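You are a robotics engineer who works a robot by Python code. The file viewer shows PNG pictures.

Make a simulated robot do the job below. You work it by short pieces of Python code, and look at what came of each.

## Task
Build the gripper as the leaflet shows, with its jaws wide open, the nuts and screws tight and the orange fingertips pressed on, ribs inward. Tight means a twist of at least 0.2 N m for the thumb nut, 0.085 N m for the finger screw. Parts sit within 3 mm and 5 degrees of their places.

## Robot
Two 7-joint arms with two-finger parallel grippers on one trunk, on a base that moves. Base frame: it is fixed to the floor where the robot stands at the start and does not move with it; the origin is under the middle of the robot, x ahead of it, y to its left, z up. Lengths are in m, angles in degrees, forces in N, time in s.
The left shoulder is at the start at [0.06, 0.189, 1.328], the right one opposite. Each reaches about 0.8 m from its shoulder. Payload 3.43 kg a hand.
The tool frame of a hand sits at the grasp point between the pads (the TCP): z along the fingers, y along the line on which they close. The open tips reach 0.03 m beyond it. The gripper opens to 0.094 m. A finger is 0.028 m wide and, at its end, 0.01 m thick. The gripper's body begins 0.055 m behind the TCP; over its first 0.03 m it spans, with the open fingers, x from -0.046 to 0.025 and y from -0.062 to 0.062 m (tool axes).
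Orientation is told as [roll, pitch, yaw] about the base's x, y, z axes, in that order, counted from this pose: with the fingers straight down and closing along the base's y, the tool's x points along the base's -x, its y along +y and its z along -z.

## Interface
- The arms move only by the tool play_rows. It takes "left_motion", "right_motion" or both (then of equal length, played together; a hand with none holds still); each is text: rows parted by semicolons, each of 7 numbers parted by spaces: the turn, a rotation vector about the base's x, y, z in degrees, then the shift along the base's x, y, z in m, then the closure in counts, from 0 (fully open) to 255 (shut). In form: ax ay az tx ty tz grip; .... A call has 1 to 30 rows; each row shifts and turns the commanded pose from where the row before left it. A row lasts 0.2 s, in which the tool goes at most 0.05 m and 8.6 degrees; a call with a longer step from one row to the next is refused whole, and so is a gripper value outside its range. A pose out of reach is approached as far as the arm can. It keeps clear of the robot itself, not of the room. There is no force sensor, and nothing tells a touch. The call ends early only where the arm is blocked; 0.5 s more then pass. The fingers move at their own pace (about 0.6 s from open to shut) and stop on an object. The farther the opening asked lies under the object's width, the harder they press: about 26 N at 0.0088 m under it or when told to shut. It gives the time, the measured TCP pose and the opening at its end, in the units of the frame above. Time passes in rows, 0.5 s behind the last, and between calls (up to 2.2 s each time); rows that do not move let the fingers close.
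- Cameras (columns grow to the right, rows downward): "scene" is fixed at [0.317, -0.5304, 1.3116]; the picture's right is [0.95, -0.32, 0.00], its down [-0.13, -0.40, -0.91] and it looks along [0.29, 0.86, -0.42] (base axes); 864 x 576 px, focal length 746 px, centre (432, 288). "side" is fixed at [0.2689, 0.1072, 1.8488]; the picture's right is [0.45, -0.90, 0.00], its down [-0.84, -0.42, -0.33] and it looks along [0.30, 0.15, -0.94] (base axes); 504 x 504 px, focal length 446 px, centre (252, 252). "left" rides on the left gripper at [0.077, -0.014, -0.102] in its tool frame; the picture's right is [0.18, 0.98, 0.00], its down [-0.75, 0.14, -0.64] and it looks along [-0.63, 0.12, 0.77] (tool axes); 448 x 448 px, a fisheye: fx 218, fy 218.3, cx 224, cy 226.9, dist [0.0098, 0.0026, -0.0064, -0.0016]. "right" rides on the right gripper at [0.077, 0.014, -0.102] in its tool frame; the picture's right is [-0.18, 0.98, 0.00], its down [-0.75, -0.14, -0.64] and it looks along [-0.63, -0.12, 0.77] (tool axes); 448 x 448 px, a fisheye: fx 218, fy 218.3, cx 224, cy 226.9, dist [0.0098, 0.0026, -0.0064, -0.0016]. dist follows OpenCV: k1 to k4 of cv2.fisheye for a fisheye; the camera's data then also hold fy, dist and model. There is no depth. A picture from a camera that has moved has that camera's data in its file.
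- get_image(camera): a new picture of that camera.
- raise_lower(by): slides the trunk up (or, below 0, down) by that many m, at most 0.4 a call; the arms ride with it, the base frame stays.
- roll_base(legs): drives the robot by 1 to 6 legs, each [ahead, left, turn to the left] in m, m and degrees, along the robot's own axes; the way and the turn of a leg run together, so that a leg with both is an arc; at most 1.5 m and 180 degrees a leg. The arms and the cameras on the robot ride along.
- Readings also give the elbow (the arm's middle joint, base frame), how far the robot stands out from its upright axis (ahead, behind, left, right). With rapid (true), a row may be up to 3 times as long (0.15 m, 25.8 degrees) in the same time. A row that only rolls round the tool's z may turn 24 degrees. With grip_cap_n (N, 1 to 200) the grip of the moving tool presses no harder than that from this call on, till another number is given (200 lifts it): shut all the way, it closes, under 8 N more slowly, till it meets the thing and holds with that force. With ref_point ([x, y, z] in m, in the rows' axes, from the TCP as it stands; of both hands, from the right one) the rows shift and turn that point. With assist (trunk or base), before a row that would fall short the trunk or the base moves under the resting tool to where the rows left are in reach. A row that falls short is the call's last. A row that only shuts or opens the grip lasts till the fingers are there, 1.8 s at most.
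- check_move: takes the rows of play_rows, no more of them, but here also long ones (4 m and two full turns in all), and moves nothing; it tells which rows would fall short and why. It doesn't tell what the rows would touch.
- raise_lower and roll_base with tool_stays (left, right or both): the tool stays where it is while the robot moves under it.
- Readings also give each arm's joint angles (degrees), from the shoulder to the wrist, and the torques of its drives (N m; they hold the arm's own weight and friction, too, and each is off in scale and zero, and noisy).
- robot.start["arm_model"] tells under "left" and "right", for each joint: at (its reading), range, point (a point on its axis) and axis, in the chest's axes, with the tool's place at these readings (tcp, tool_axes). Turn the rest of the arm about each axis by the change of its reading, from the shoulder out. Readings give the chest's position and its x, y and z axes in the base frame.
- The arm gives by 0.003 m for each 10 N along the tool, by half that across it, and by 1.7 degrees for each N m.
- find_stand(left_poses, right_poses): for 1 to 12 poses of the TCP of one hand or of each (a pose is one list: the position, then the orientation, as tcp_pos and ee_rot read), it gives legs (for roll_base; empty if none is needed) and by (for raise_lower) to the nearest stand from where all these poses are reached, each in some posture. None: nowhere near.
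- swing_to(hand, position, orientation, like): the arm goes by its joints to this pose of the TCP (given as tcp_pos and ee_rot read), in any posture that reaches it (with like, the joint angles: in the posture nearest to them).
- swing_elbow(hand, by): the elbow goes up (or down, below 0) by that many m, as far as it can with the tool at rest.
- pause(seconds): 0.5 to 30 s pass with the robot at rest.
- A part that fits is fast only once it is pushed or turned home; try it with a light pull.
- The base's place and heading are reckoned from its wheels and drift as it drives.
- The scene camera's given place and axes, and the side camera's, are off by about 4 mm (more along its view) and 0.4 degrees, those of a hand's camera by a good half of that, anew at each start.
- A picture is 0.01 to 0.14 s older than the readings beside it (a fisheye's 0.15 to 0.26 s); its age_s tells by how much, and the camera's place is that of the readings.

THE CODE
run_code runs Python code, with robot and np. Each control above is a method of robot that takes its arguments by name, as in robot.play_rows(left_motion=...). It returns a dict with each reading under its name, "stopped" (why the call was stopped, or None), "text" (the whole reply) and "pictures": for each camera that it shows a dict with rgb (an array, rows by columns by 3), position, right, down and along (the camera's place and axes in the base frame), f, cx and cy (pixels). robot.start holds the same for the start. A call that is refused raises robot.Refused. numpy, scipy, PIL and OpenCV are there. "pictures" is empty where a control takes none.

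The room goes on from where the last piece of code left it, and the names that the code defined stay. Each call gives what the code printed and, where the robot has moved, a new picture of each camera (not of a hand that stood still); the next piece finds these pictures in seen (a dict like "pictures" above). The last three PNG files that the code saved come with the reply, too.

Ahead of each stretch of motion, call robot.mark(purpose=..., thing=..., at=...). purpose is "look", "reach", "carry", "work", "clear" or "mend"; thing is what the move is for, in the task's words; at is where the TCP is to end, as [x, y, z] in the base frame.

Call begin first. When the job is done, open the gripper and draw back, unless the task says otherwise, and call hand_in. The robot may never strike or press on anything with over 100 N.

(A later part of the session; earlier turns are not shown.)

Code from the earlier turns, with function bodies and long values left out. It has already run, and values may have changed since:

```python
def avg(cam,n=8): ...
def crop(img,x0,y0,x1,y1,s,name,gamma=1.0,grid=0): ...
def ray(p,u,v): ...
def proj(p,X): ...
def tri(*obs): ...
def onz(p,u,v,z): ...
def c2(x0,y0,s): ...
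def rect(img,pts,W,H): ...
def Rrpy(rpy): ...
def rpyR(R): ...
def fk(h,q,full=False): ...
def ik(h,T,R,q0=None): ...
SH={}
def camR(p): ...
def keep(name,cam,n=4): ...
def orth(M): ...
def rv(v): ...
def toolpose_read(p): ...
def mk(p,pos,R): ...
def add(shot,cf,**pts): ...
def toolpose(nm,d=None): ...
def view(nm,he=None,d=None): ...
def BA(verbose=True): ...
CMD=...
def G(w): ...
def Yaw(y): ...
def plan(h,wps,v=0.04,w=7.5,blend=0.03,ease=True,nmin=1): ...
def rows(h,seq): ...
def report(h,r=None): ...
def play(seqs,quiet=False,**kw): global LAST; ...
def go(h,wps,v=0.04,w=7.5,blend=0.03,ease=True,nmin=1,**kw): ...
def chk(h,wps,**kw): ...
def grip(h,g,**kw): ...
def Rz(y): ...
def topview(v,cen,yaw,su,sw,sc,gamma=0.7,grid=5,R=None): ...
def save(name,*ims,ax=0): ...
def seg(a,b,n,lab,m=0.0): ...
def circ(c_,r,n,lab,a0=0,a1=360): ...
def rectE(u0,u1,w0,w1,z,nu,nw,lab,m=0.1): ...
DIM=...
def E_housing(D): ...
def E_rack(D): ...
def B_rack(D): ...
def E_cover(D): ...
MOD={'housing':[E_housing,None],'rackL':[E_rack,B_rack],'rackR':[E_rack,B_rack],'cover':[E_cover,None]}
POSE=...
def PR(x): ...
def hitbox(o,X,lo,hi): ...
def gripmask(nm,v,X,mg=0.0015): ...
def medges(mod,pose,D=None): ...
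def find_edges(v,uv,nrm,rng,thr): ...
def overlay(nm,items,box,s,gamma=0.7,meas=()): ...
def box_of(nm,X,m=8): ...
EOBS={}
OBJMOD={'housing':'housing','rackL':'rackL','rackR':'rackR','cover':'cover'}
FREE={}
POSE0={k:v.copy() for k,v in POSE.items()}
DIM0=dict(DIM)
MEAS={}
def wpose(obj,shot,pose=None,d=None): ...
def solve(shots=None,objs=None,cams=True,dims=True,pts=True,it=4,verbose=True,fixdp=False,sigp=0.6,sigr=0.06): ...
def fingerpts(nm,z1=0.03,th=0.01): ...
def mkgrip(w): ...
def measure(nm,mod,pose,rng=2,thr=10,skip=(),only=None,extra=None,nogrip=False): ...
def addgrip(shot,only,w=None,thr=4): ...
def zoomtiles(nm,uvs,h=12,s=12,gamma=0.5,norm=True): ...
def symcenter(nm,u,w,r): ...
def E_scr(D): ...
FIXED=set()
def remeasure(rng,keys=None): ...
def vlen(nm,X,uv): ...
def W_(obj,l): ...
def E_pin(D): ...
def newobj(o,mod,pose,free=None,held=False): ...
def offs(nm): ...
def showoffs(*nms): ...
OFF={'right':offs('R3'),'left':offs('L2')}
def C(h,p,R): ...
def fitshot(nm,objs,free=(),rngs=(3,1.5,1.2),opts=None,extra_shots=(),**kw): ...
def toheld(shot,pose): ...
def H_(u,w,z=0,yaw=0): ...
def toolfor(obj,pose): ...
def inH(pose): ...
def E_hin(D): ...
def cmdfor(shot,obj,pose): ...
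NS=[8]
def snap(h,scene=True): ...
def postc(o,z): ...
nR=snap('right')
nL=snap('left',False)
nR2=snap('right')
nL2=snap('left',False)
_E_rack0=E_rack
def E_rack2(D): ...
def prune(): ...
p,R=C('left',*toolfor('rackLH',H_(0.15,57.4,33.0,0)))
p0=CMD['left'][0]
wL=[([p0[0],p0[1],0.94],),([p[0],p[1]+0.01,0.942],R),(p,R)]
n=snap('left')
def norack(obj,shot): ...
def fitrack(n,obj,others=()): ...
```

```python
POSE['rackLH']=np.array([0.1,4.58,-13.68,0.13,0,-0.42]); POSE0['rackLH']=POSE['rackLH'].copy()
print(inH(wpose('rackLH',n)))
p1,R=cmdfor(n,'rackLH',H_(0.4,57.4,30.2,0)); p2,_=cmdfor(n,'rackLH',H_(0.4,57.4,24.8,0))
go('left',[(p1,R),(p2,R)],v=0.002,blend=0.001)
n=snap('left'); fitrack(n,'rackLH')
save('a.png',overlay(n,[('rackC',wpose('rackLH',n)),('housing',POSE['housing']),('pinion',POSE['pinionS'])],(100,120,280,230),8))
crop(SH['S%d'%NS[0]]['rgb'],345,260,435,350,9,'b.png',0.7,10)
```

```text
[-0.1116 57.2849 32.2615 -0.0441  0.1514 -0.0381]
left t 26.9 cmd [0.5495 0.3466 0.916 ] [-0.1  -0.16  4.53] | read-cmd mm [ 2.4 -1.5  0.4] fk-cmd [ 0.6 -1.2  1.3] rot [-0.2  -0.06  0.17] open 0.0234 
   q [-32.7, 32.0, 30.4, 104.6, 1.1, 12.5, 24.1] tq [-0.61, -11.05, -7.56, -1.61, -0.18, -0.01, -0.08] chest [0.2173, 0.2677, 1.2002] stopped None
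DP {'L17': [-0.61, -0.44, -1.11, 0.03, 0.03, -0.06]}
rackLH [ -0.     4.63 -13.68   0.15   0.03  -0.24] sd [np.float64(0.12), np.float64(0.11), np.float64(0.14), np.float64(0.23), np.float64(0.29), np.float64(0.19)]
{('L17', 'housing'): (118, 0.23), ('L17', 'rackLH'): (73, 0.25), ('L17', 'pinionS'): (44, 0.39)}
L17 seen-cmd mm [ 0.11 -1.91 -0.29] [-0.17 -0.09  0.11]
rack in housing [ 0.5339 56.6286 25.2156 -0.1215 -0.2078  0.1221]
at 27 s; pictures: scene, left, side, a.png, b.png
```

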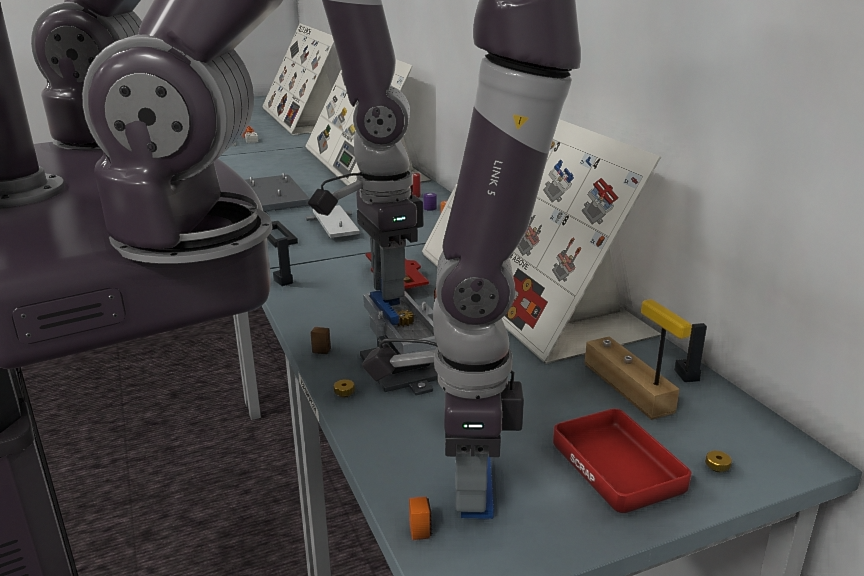

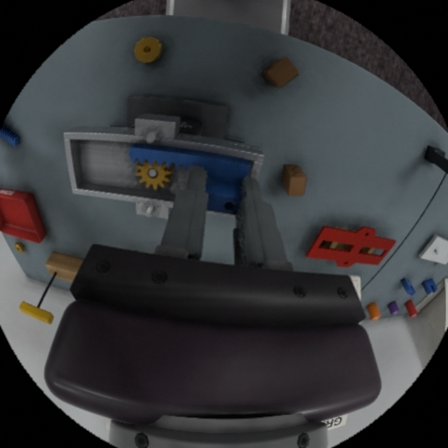

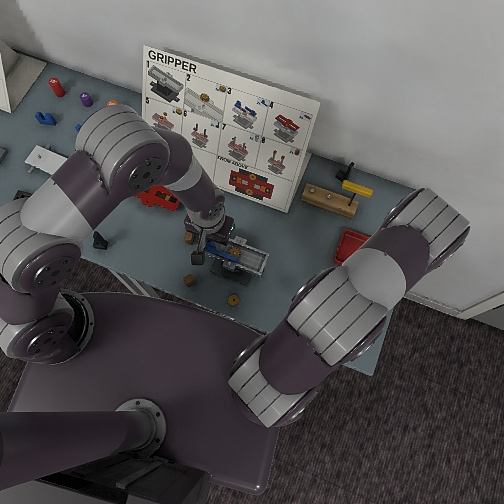

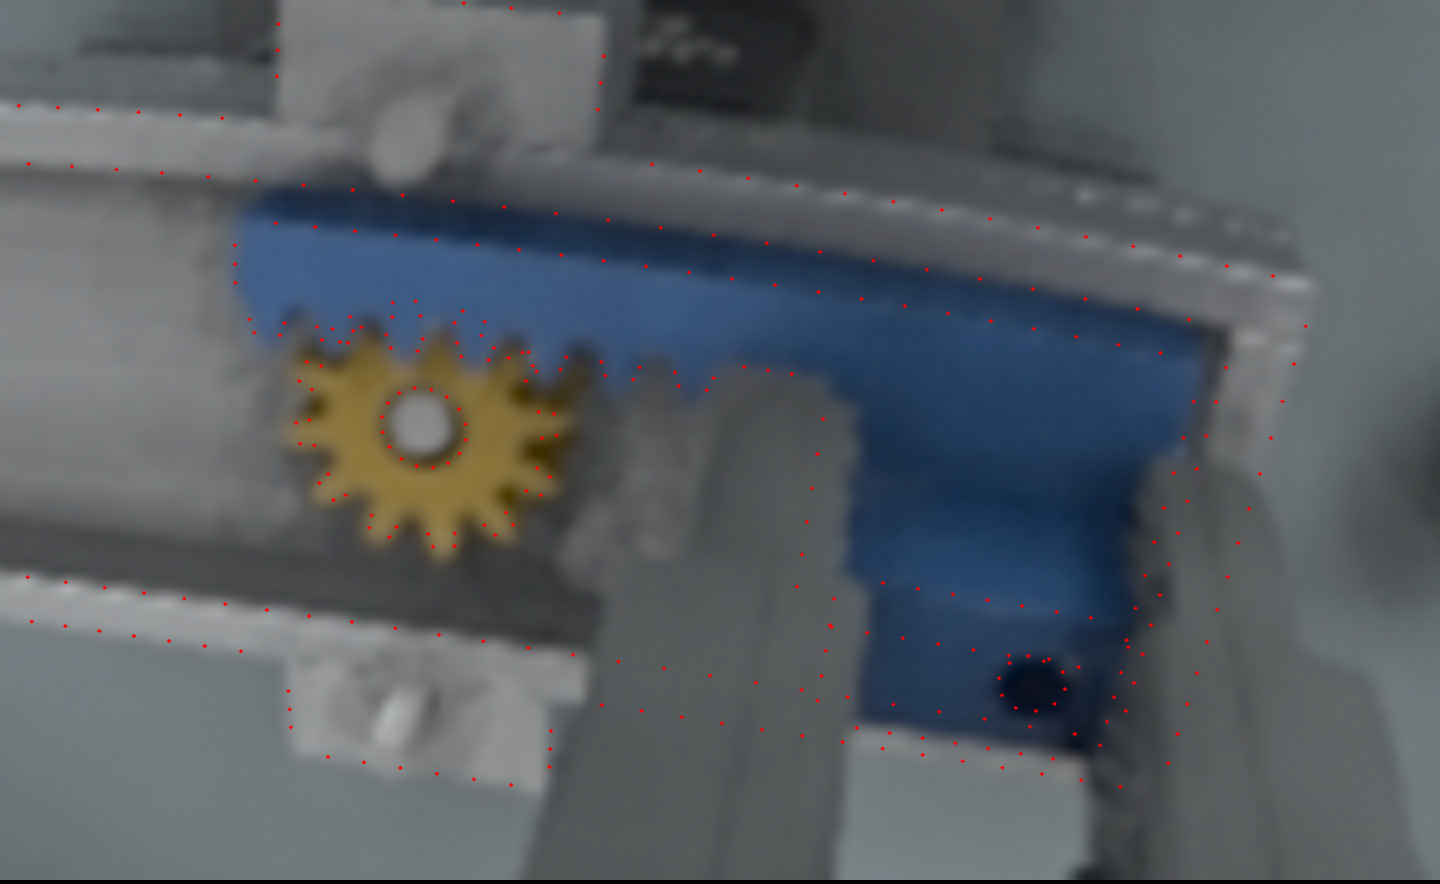

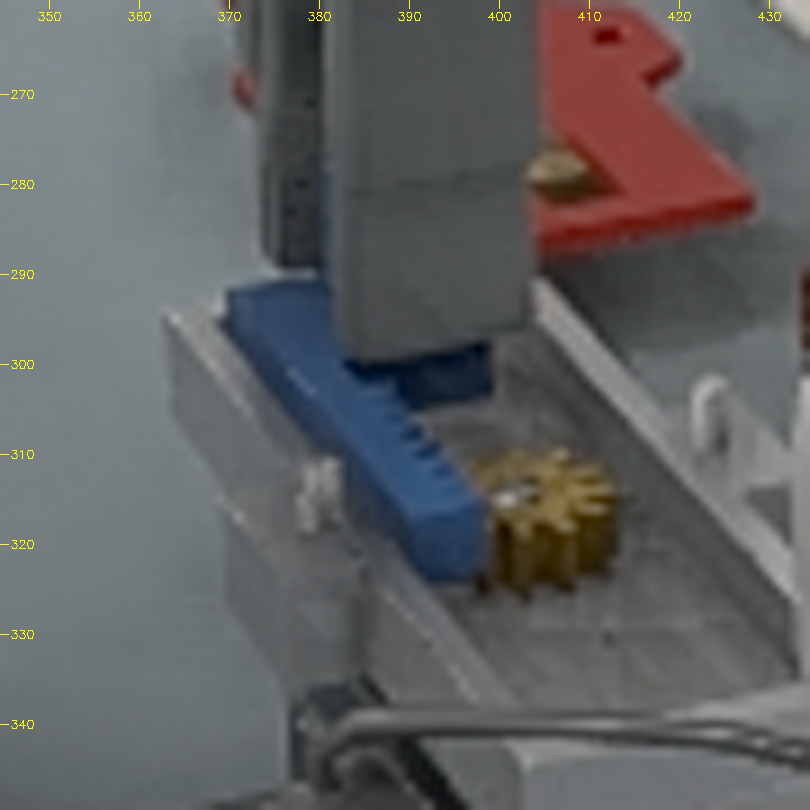

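```python
p,R=cmdfor(n,'rackLH',H_(0.15,57.4,18.0,0))
go('left',[(p,R)],v=0.003)
n=snap('left',False); fitrack(n,'rackLH')
robot.mark(purpose='clear',thing='rack',at=(p+[0,0,0.04]).tolist())
grip('left',G(0.040))
n=snap('left',False)
newobj('rackLS','rackC',H_(0,57.4,17.8,0),[2,2,0.7,0,0,2])
fitrack(n,'rackLS')
EOBS[('L16','cover')]={}; EOBS[('L17','cover')]={}; remeasure(1.5,[('L16','cover'),('L17','cover')]); solve(shots=['L16','L17','R1','R2','L1','L2','S0','D0'],objs=['cover'],cams=False,dims=False,pts=False,verbose=False); print(POSE['cover'])
save('a.png',topview('L17',POSE['cover'][:3]*1e-3,POSE['cover'][5],(-50,50),(-85,85),7,grid=10),topview('R1',POSE['cover'][:3]*1e-3,POSE['cover'][5],(-50,50),(-85,85),7,grid=10))
save('b.png',overlay(n,[('rackC',POSE['rackLS']),('housing',POSE['housing']),('pinion',POSE['pinionS'])],(100,120,280,230),8))
```

```text
left t 28.2 cmd [0.5491 0.3473 0.9087] [0.03 0.05 4.4 ] | read-cmd mm [ 0.8 -0.3  0.5] fk-cmd [ 0.4 -0.2  1.5] rot [-0.31 -0.18  0.3 ] open 0.0234 
   q [-32.4, 33.1, 30.8, 104.0, 1.4, 11.8, 23.5] tq [-0.18, -10.07, -7.37, -1.83, -0.25, -0.06, -0.06] chest [0.2171, 0.2675, 1.2003] stopped None
DP {'L18': [0.18, -0.62, -1.21, 0.01, 0.01, -0.04]}
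rackLH [ -0.5    4.59 -13.61   0.04   0.1   -0.6 ] sd [np.float64(0.14), np.float64(0.13), np.float64(0.14), np.float64(0.24), np.float64(0.29), np.float64(0.2)]
{('L18', 'housing'): (121, 0.21), ('L18', 'rackLH'): (69, 0.38), ('L18', 'pinionS'): (51, 0.43)}
L18 seen-cmd mm [ 0.23 -1.3  -0.01] [-0.31 -0.2   0.25]
rack in housing [-0.1626 57.9101 18.3429 -0.2623 -0.0207 -0.2123]
left t 28.9 cmd [0.5491 0.3473 0.9087] [0.03 0.05 4.4 ] | read-cmd mm [ 1.8 -0.9 -0.7] fk-cmd [ 1.  -0.5  0.9] rot [-0.23  0.03  0.1 ] open 0.0404 
   q [-32.5, 33.3, 30.7, 103.8, 1.0, 12.0, 23.7] tq [-0.86, -10.49, -7.41, -1.59, -0.23, 0.0, -0.06] chest [0.2173, 0.2677, 1.2002] stopped None
DP {'L19': [-0.18, -0.5, -1.05, 0.01, -0.0, -0.09]}
rackLS [548.1  350.68 895.48   0.     0.     4.38] sd [np.float64(0.18), np.float64(0.11), np.float64(0.27), np.float64(0.16)]
{('L19', 'housing'): (123, 0.23), ('L19', 'rackLS'): (87, 0.44), ('L19', 'pinionS'): (37, 0.32)}
L19 seen-cmd mm [ 0.38 -1.45 -0.8 ] [-0.19 -0.05 -0.01]
rack in housing [-0.5426 58.1148 18.7234  0.      0.      0.1107]
[622.2916 568.576  820.0845   0.       0.       4.6292]
at 29 s; pictures: scene, left, side, a.png, b.png
```

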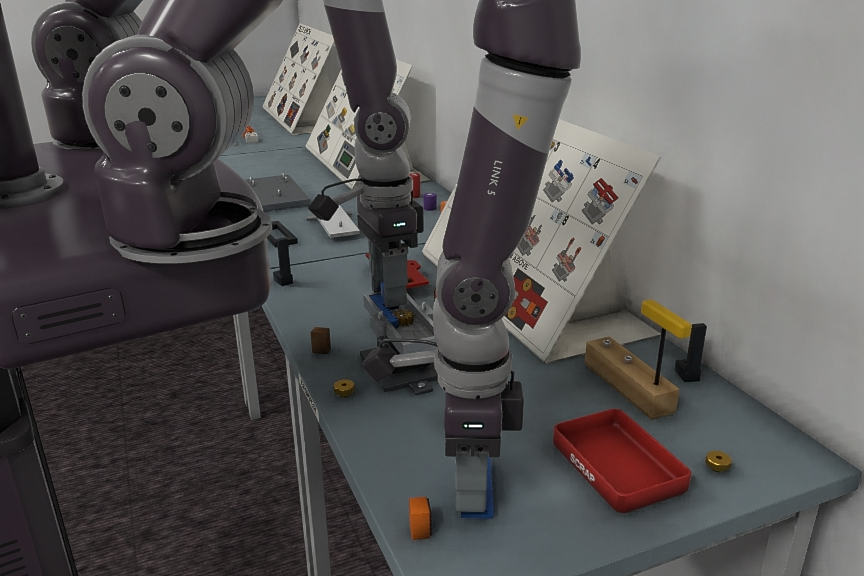

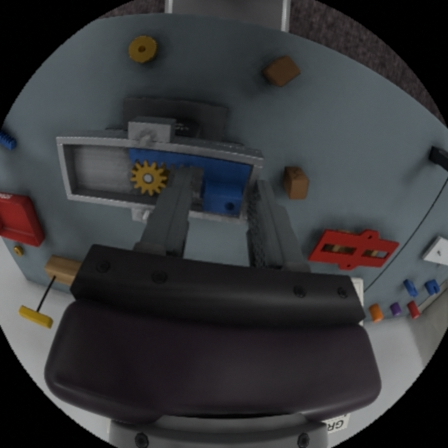

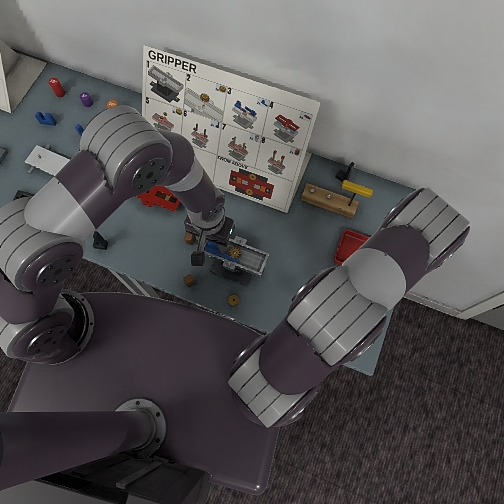

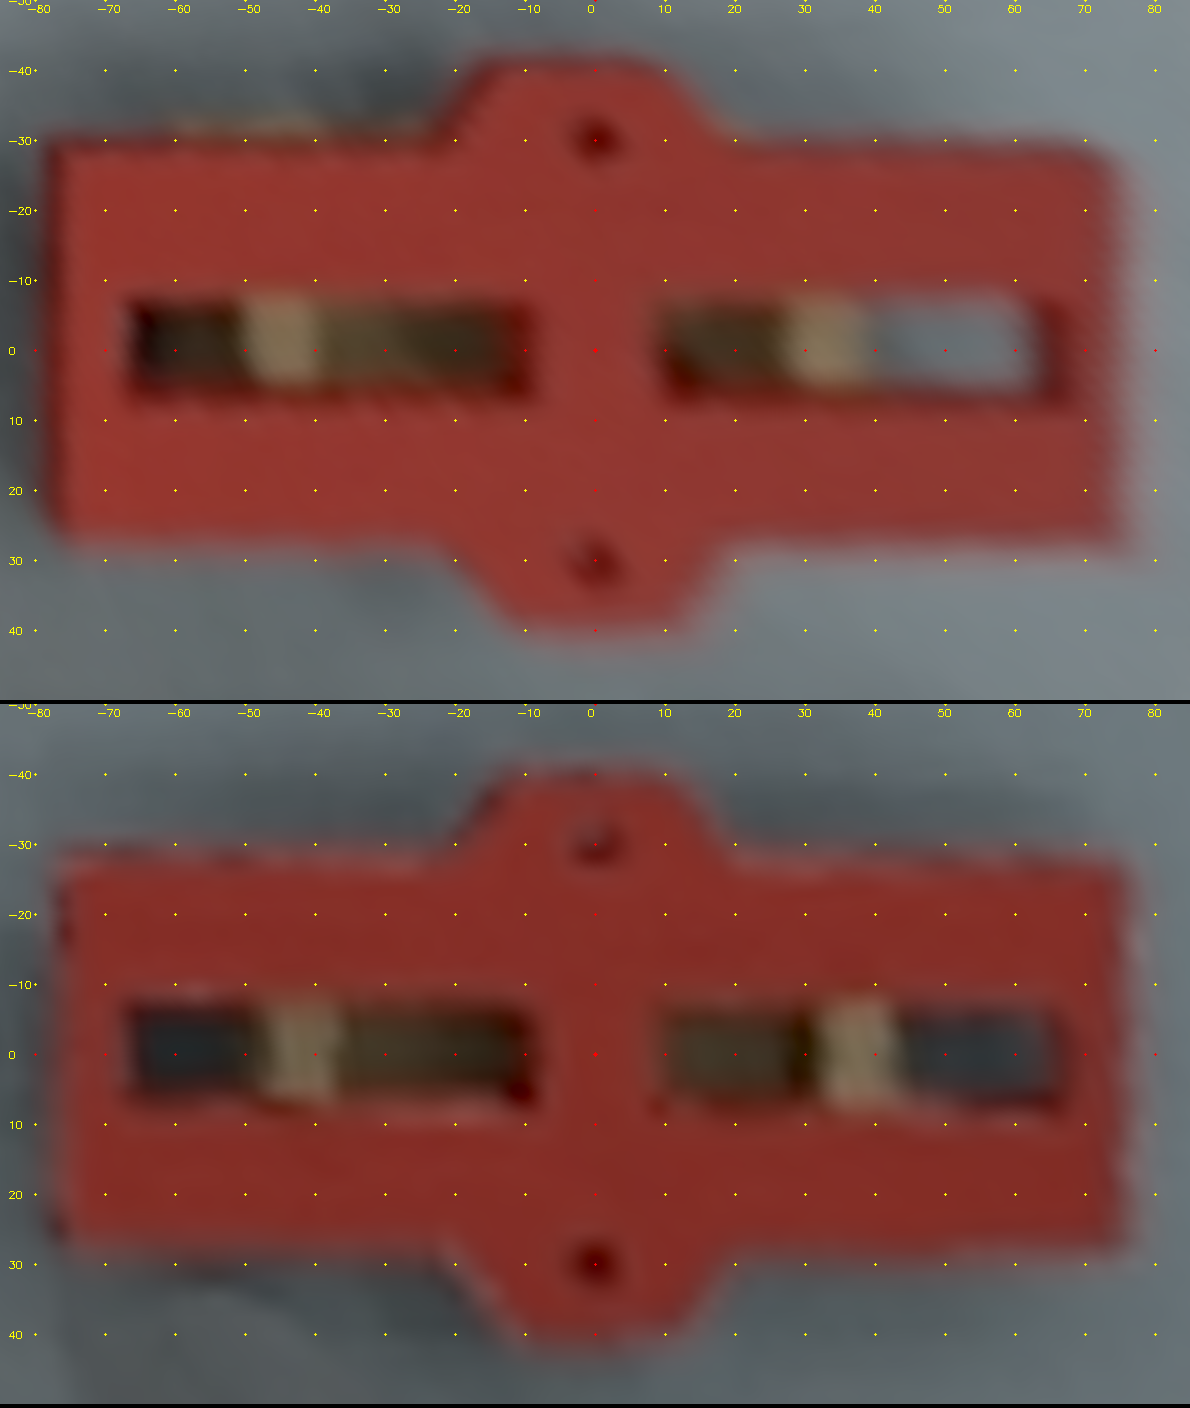

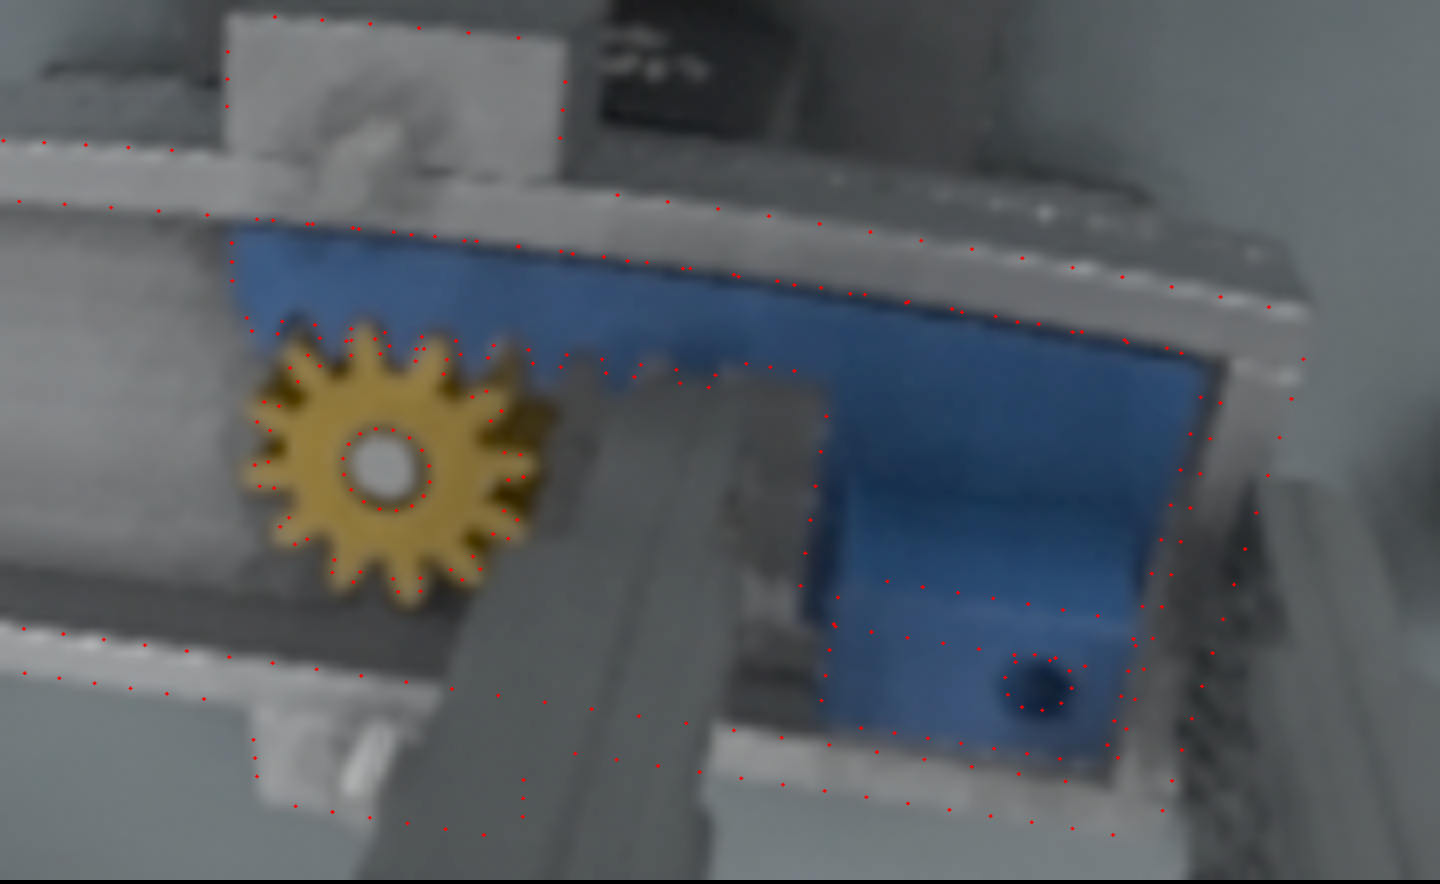

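```python
newobj('pinionT','pinion',POSE['pinionS'],[2,2,0.1,0,0,9]); EOBS.pop((n,'pinionS')); EOBS.pop((n,'rackLS'))
fitshot(n,['pinionT'],['pinionT'],rngs=(1.5,1.2)); pT=inH(POSE['pinionT']); print(pT)
hR=-(59.33-(pT[1]+12*np.radians(pT[5]+30))); print('hR',hR)
POSE['rackRH'][5]=-179.5; POSE0['rackRH']=POSE['rackRH'].copy()
OFF['right']=(np.array([-0.0002,-0.0007,0.0003]),np.eye(3)); OFF['left']=(np.array([0.0003,-0.0012,-0.0005]),np.eye(3))
pR,RR=C('right',*toolfor('rackRH',H_(-0.2,hR,33.0,180)))
p0=CMD['right'][0]
wR=[([p0[0],p0[1],0.935],),([pR[0]-0.003,pR[1]-0.015,0.945],RR),(pR,RR)]
pL,RL=C('left',[POSE['cover'][0]*1e-3,POSE['cover'][1]*1e-3,0.844],Yaw(POSE['cover'][5]-90))
p0=CMD['left'][0]
wL=[(p0+[0,0,0.05],),([0.59,0.47,0.95],Yaw(-40),0),(pL+[0,0,0.05],RL),(pL,RL)]
chk('right',wR,v=0.025); chk('left',wL,v=0.03)
robot.mark(purpose='carry',thing='second rack',at=(pR-[0,0,0.015]).tolist())
play({'right':plan('right',wR,v=0.025),'left':plan('left',wL,v=0.03)})
n=snap('right'); nL=snap('left',False)
def fitrack(n,obj,others=(),pin='pinionT'):
    fs=[norack(o,n) for o in(obj,*others)]; ex=lambda *a_:np.all([f(*a_) for f in fs],0)
    fitshot(n,['housing',obj,pin],[obj],rngs=(2.5,1.5,1.2),opts={'housing':dict(extra=ex),pin:dict(extra=ex),obj:dict(thr=6,skip=('end',))})
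    print('rack in housing',inH(wpose(obj,n)))
fitrack(n,'rackRH',['rackLS'])
save('a.png',overlay(n,[('rackC',wpose('rackRH',n)),('housing',POSE['housing']),('pinion',POSE['pinionT'])],(170,100,390,240),6))
crop(SH['S%d'%(NS[0]-1)]['rgb'],355,270,465,370,9,'b.png',0.7,10)
```

```text
DP {'L19': [-0.21, -0.51, -0.98, 0.02, 0.0, -0.09]}
pinionT [553.36 292.91 875.83   0.     0.   -15.76] sd [np.float64(0.12), np.float64(0.13), np.float64(0.1), np.float64(0.37)]
{('L19', 'housing'): (123, 0.23), ('L19', 'pinionT'): (49, 0.22)}
L19 seen-cmd mm [ 0.36 -1.46 -0.73] [-0.17 -0.05 -0.01]
[  0.4078   0.1183  -0.9267   0.       0.     -20.0351]
hR -57.12462970344069
16 every row is in reach
18 every row is in reach
right t 33.6 cmd [0.5566 0.2415 0.9234] [ 0.12 -0.07  3.77] | read-cmd mm [ 0.6 -0.5  0.3] fk-cmd [-0.1 -2.2  2.2] rot [-0.02 -0.03  0.03] open 0.0234 
   q [-18.8, 27.6, 31.1, 117.2, 0.7, 3.8, 26.6] tq [0.98, -10.11, -5.24, -1.99, -0.05, -0.15, -0.04] chest [0.2176, 0.2667, 1.2043] stopped None
left t 33.6 cmd [0.622  0.5698 0.8445] [  0.     0.   -85.37] | read-cmd mm [ 0.6 -0.8  0.4] fk-cmd [-0.3 -3.1  1.4] rot [-0.    0.    0.17] open 0.0938 
   q [2.8, 51.0, 29.0, 82.2, 0.2, 17.9, -100.4] tq [-0.59, -12.99, -8.3, -2.12, -0.21, 0.04, -0.08] chest [0.2176, 0.2667, 1.2043] stopped None
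DP {'R20': [-0.42, 0.34, -0.62, -0.01, 0.0, 0.01]}
rackRH [   0.54   -4.99  -13.93    0.23   -0.11 -179.19] sd [np.float64(0.14), np.float64(0.16), np.float64(0.15), np.float64(0.21), np.float64(0.27), np.float64(0.26)]
{('R20', 'housing'): (96, 0.22), ('R20', 'rackRH'): (54, 0.29), ('R20', 'pinionT'): (43, 0.19)}
R20 seen-cmd mm [ 0.16 -0.64  0.46] [ 0.01 -0.09 -0.02]
rack in housing [   0.4945  -56.9601   33.1553    0.1007    0.0502 -179.7143]
at 34 s; pictures: scene, right, left, side, a.png, b.png
```

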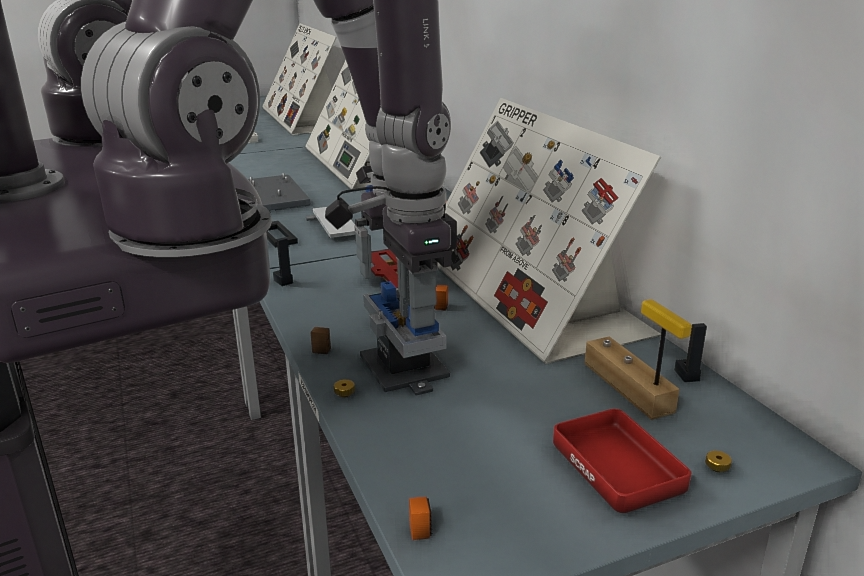

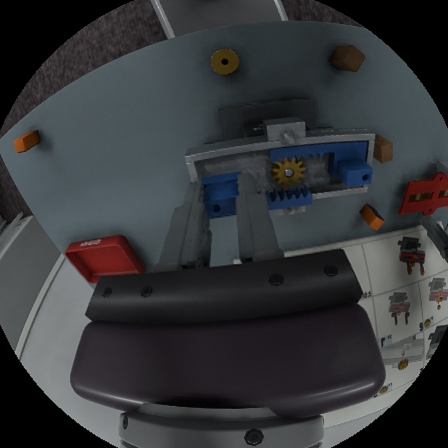

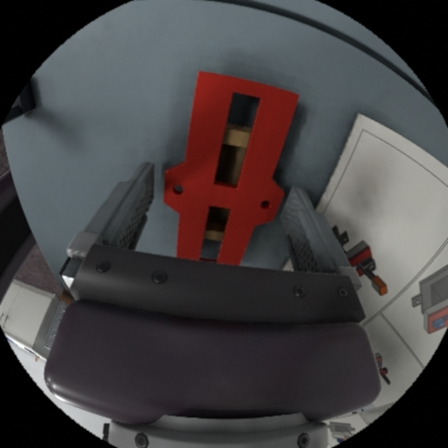

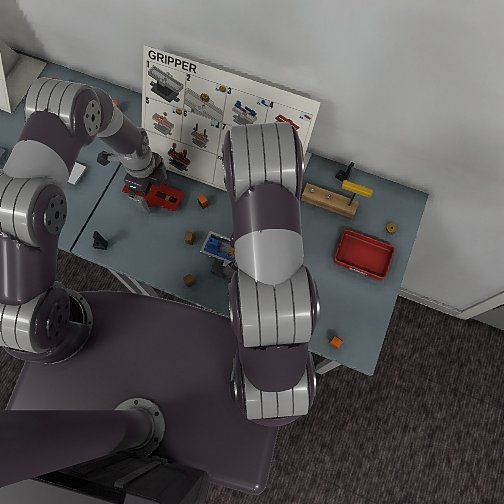

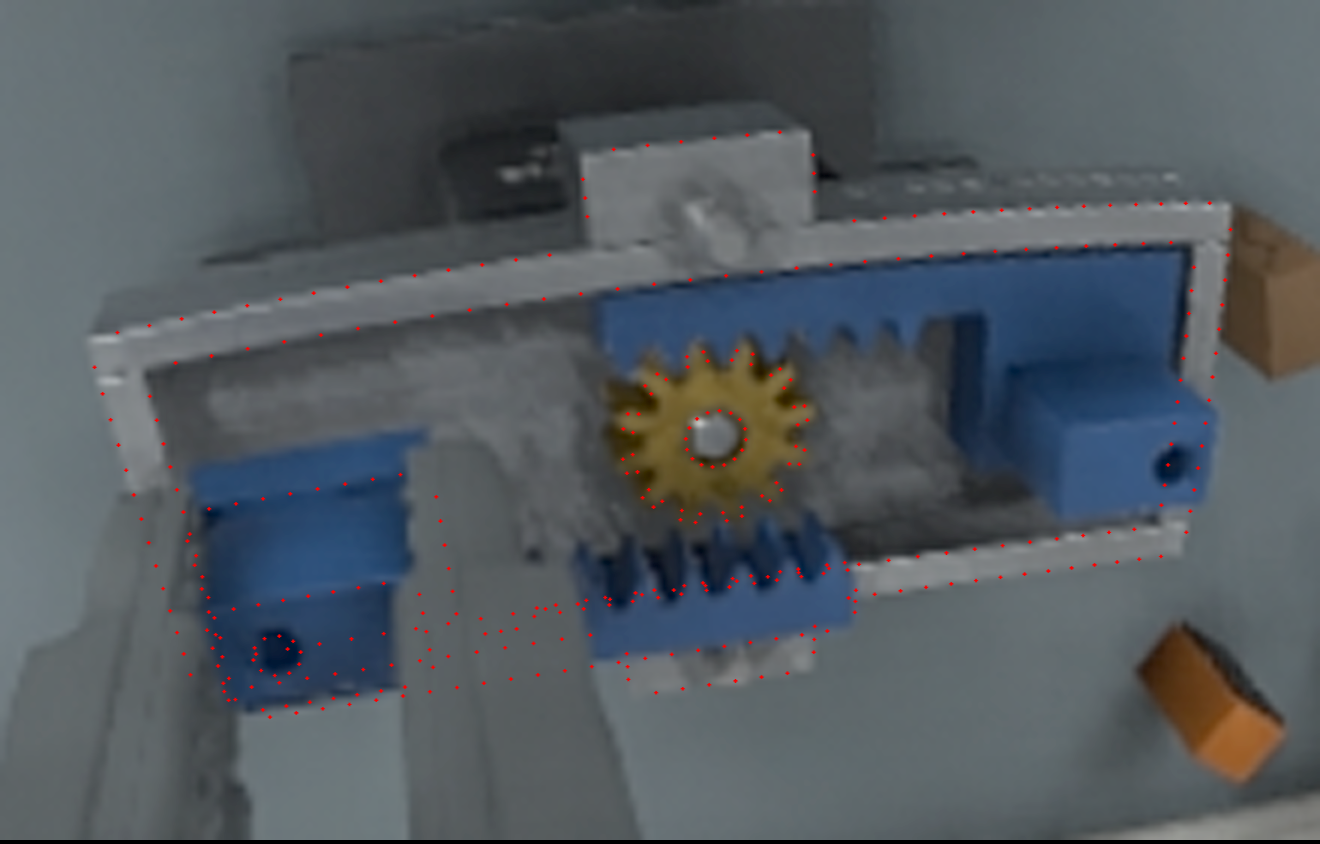

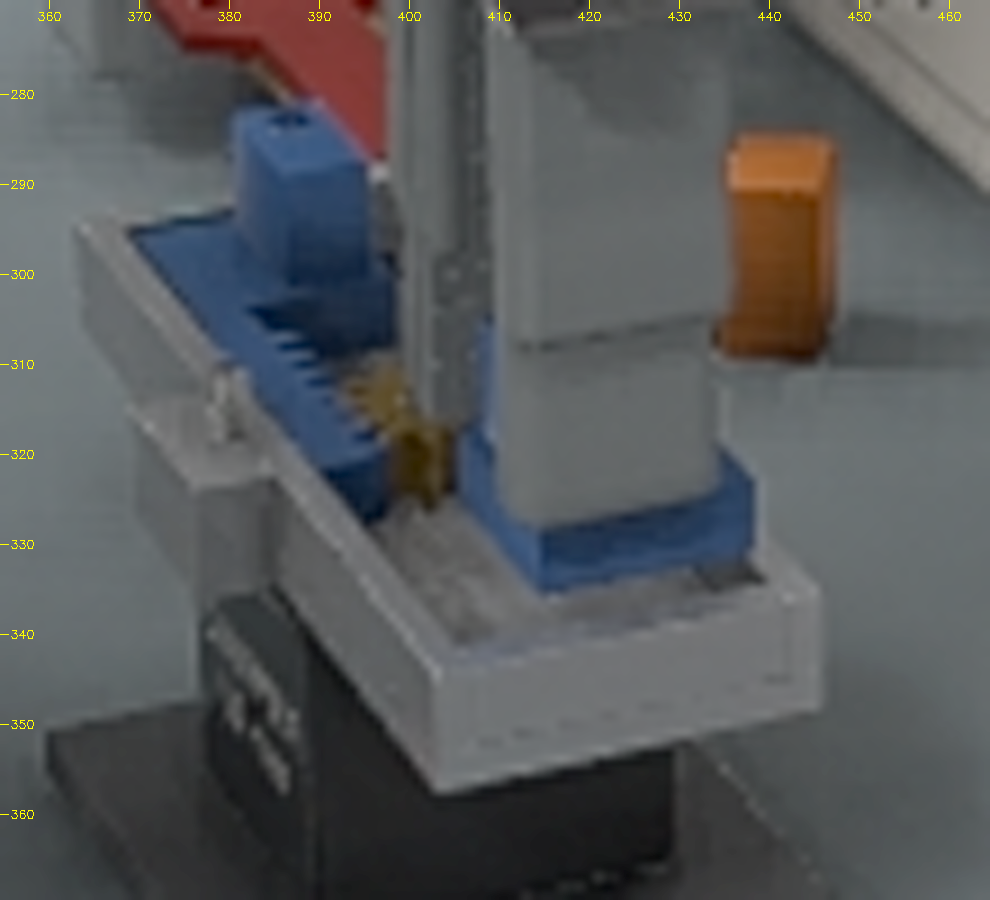

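```python
p1,R=cmdfor(n,'rackRH',H_(-0.25,hR,30.2,179.9)); p2,_=cmdfor(n,'rackRH',H_(-0.25,hR,24.8,179.9))
go('right',[(p1,R),(p2,R)],v=0.002,blend=0.001)
n=snap('right'); fitrack(n,'rackRH',['rackLS'])
save('a.png',overlay(n,[('rackC',wpose('rackRH',n)),('housing',POSE['housing']),('pinion',POSE['pinionT'])],(170,120,350,240),8))
crop(SH['S%d'%(NS[0])]['rgb'],355,270,465,370,9,'b.png',0.7,10)
```

```text
right t 35.3 cmd [0.556  0.2413 0.915 ] [ 0.22 -0.02  3.39] | read-cmd mm [0.4 0.2 1.8] fk-cmd [-0.5 -3.2  1.9] rot [-0.12  0.01 -0.09] open 0.0234 
   q [-18.7, 29.0, 31.8, 116.4, 1.0, 2.7, 26.8] tq [0.89, -10.03, -5.35, -1.91, -0.01, -0.2, -0.08] chest [0.2176, 0.2667, 1.2043] stopped None
DP {'R22': [-0.93, -0.23, -0.35, -0.01, -0.0, 0.02]}
rackRH [   0.59   -5.01  -13.94    0.23   -0.08 -179.12] sd [np.float64(0.15), np.float64(0.15), np.float64(0.15), np.float64(0.21), np.float64(0.27), np.float64(0.26)]
{('R22', 'housing'): (97, 0.2), ('R22', 'rackRH'): (52, 0.36), ('R22', 'pinionT'): (38, 0.27)}
R22 seen-cmd mm [-0.44 -1.24  1.03] [-0.14 -0.02 -0.13]
rack in housing [ -0.8671 -57.7327  25.373    0.1416  -0.0471 179.8629]
at 35 s; pictures: scene, right, side, a.png, b.png
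```

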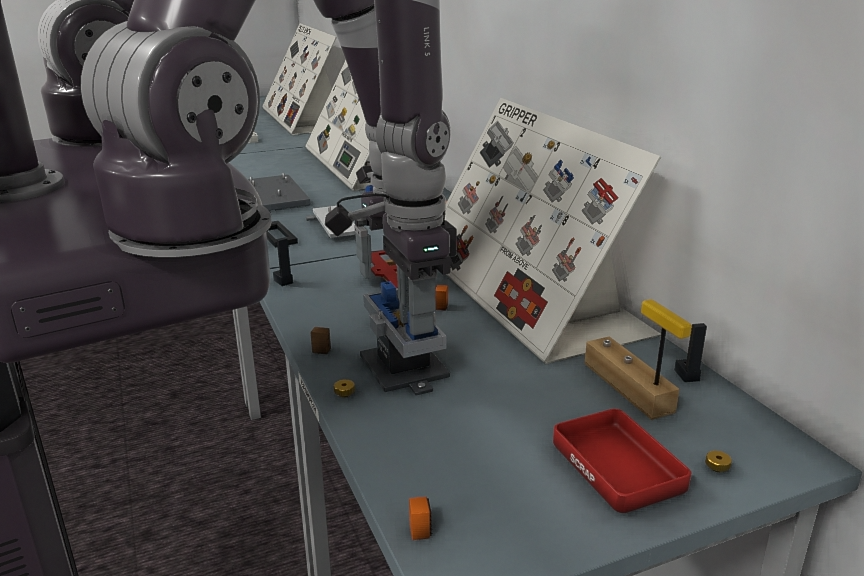

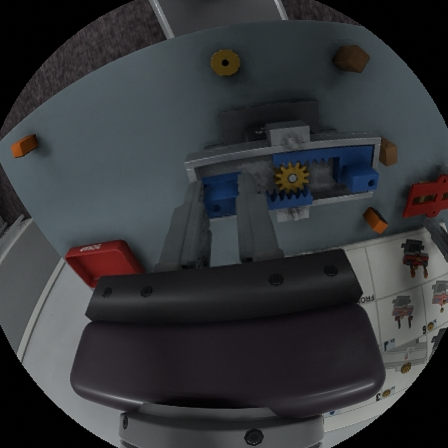

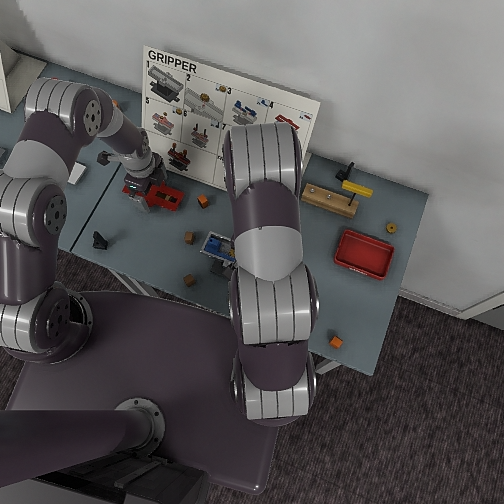

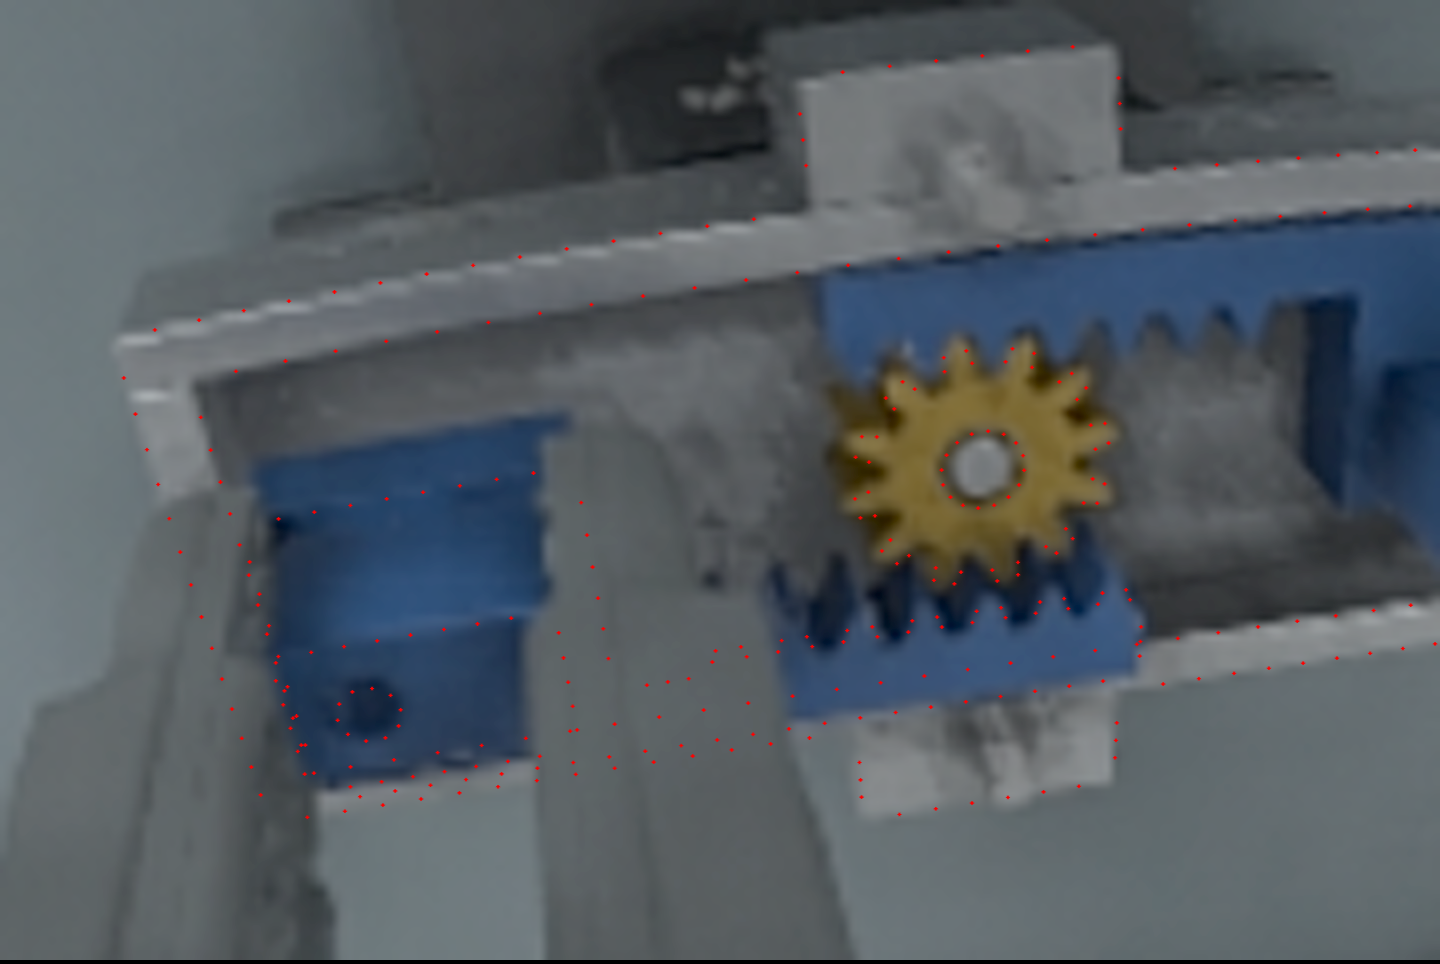

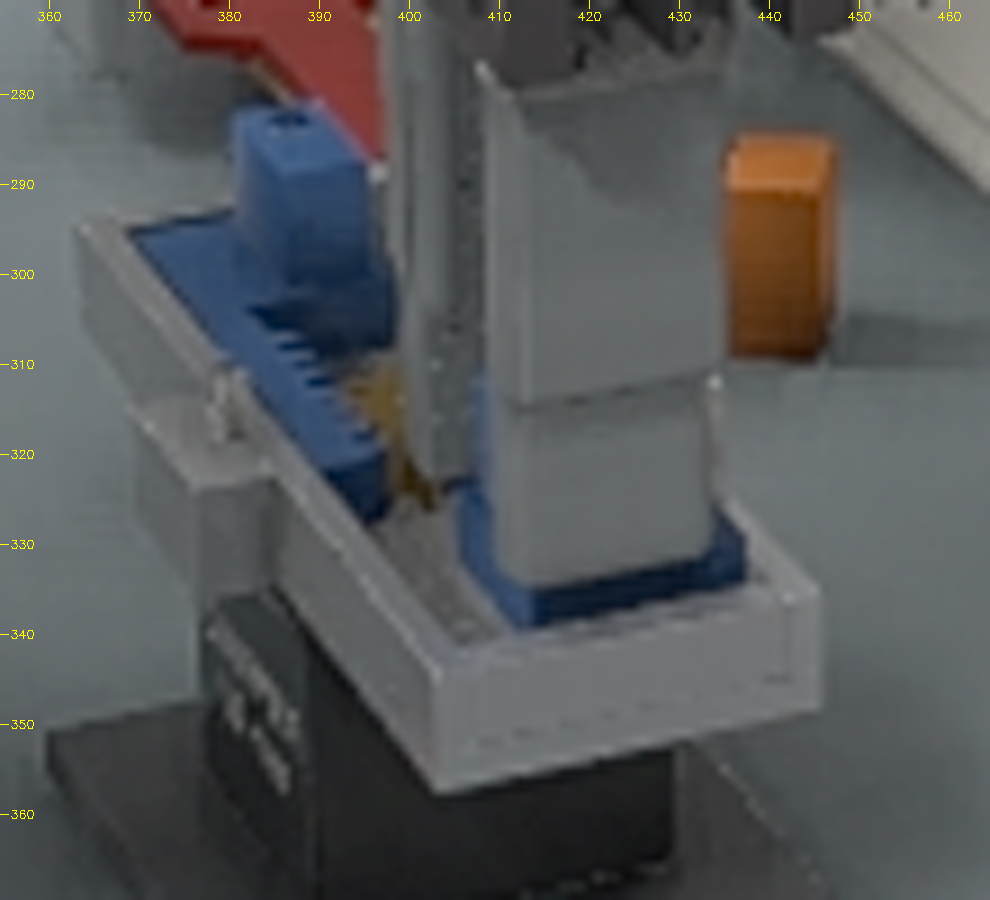

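```python
p1,R=cmdfor(n,'rackRH',H_(-0.1,-57.6,18.3,180)); p2,_=cmdfor(n,'rackRH',H_(-0.05,-59.3,18.2,180))
s=plan('right',[(p1,R)],v=0.003); s+=[(p1+(p2-p1)*k,R,255) for k in(0.5,1.0)]
play({'right':s})
n=snap('right',False)
newobj('pinionU','pinion',H_(0.3,0,-0.9,-27),[2,2,0.1,0,0,9])
fs=[norack(o,n) for o in('rackRH','rackLS')]; ex=lambda *a_:np.all([f(*a_) for f in fs],0)
newobj('rackLU','rackC',H_(0,58.3,17.8,0),[2,2,0.3,0,0,2])
fitshot(n,['housing','rackRH','pinionU','rackLU'],['rackRH','pinionU','rackLU'],rngs=(2.5,1.5,1.2),opts={'housing':dict(extra=ex),'rackLU':dict(thr=6,skip=('end','back')),'rackRH':dict(thr=6,skip=('end','back'))})
print(inH(wpose('rackRH',n)),inH(POSE['rackLU']),inH(POSE['pinionU']))
save('a.png',overlay(n,[('rackC',wpose('rackRH',n)),('rackC',POSE['rackLU']),('housing',POSE['housing']),('pinion',POSE['pinionU'])],(175,120,400,240),6))
```

```text
right t 36.8 cmd [0.5569 0.2398 0.9079] [ 0.37 -0.06  3.52] | read-cmd mm [ 0.2 -0.6  0.9] fk-cmd [-0.6 -2.3  2.5] rot [-0.16 -0.15 -0.02] open 0.0234 
   q [-18.4, 29.5, 33.3, 115.1, 3.4, 1.7, 23.8] tq [1.56, -9.82, -4.86, -2.0, 0.06, -0.13, 0.01] chest [0.2172, 0.2669, 1.2043] stopped None
DP {'R23': [-0.18, 1.59, -0.76, -0.02, 0.01, 0.02]}
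pinionU [552.45 294.05 875.86   0.     0.   -22.71] sd [np.float64(0.15), np.float64(0.15), np.float64(0.1), np.float64(0.47)]
rackLU [549.51 350.64 894.71   0.     0.     4.07] sd [np.float64(0.17), np.float64(0.17), np.float64(0.23), np.float64(0.25)]
rackRH [   0.13   -4.96  -13.93    0.17   -0.17 -179.74] sd [np.float64(0.16), np.float64(0.15), np.float64(0.15), np.float64(0.22), np.float64(0.28), np.float64(0.33)]
{('R23', 'housing'): (92, 0.21), ('R23', 'rackRH'): (45, 0.45), ('R23', 'pinionU'): (55, 0.56), ('R23', 'rackLU'): (75, 0.2)}
R23 seen-cmd mm [-0.1   0.58  0.76] [-0.14 -0.16 -0.01]
[  0.0099 -57.4589  17.9437  -0.0498   0.0488 179.5058] [ 0.8605 57.9694 17.9505  0.      0.     -0.2034] [ -0.4194   1.3197  -0.9026   0.       0.     -26.9857]
at 37 s; pictures: scene, right, side, a.png
```

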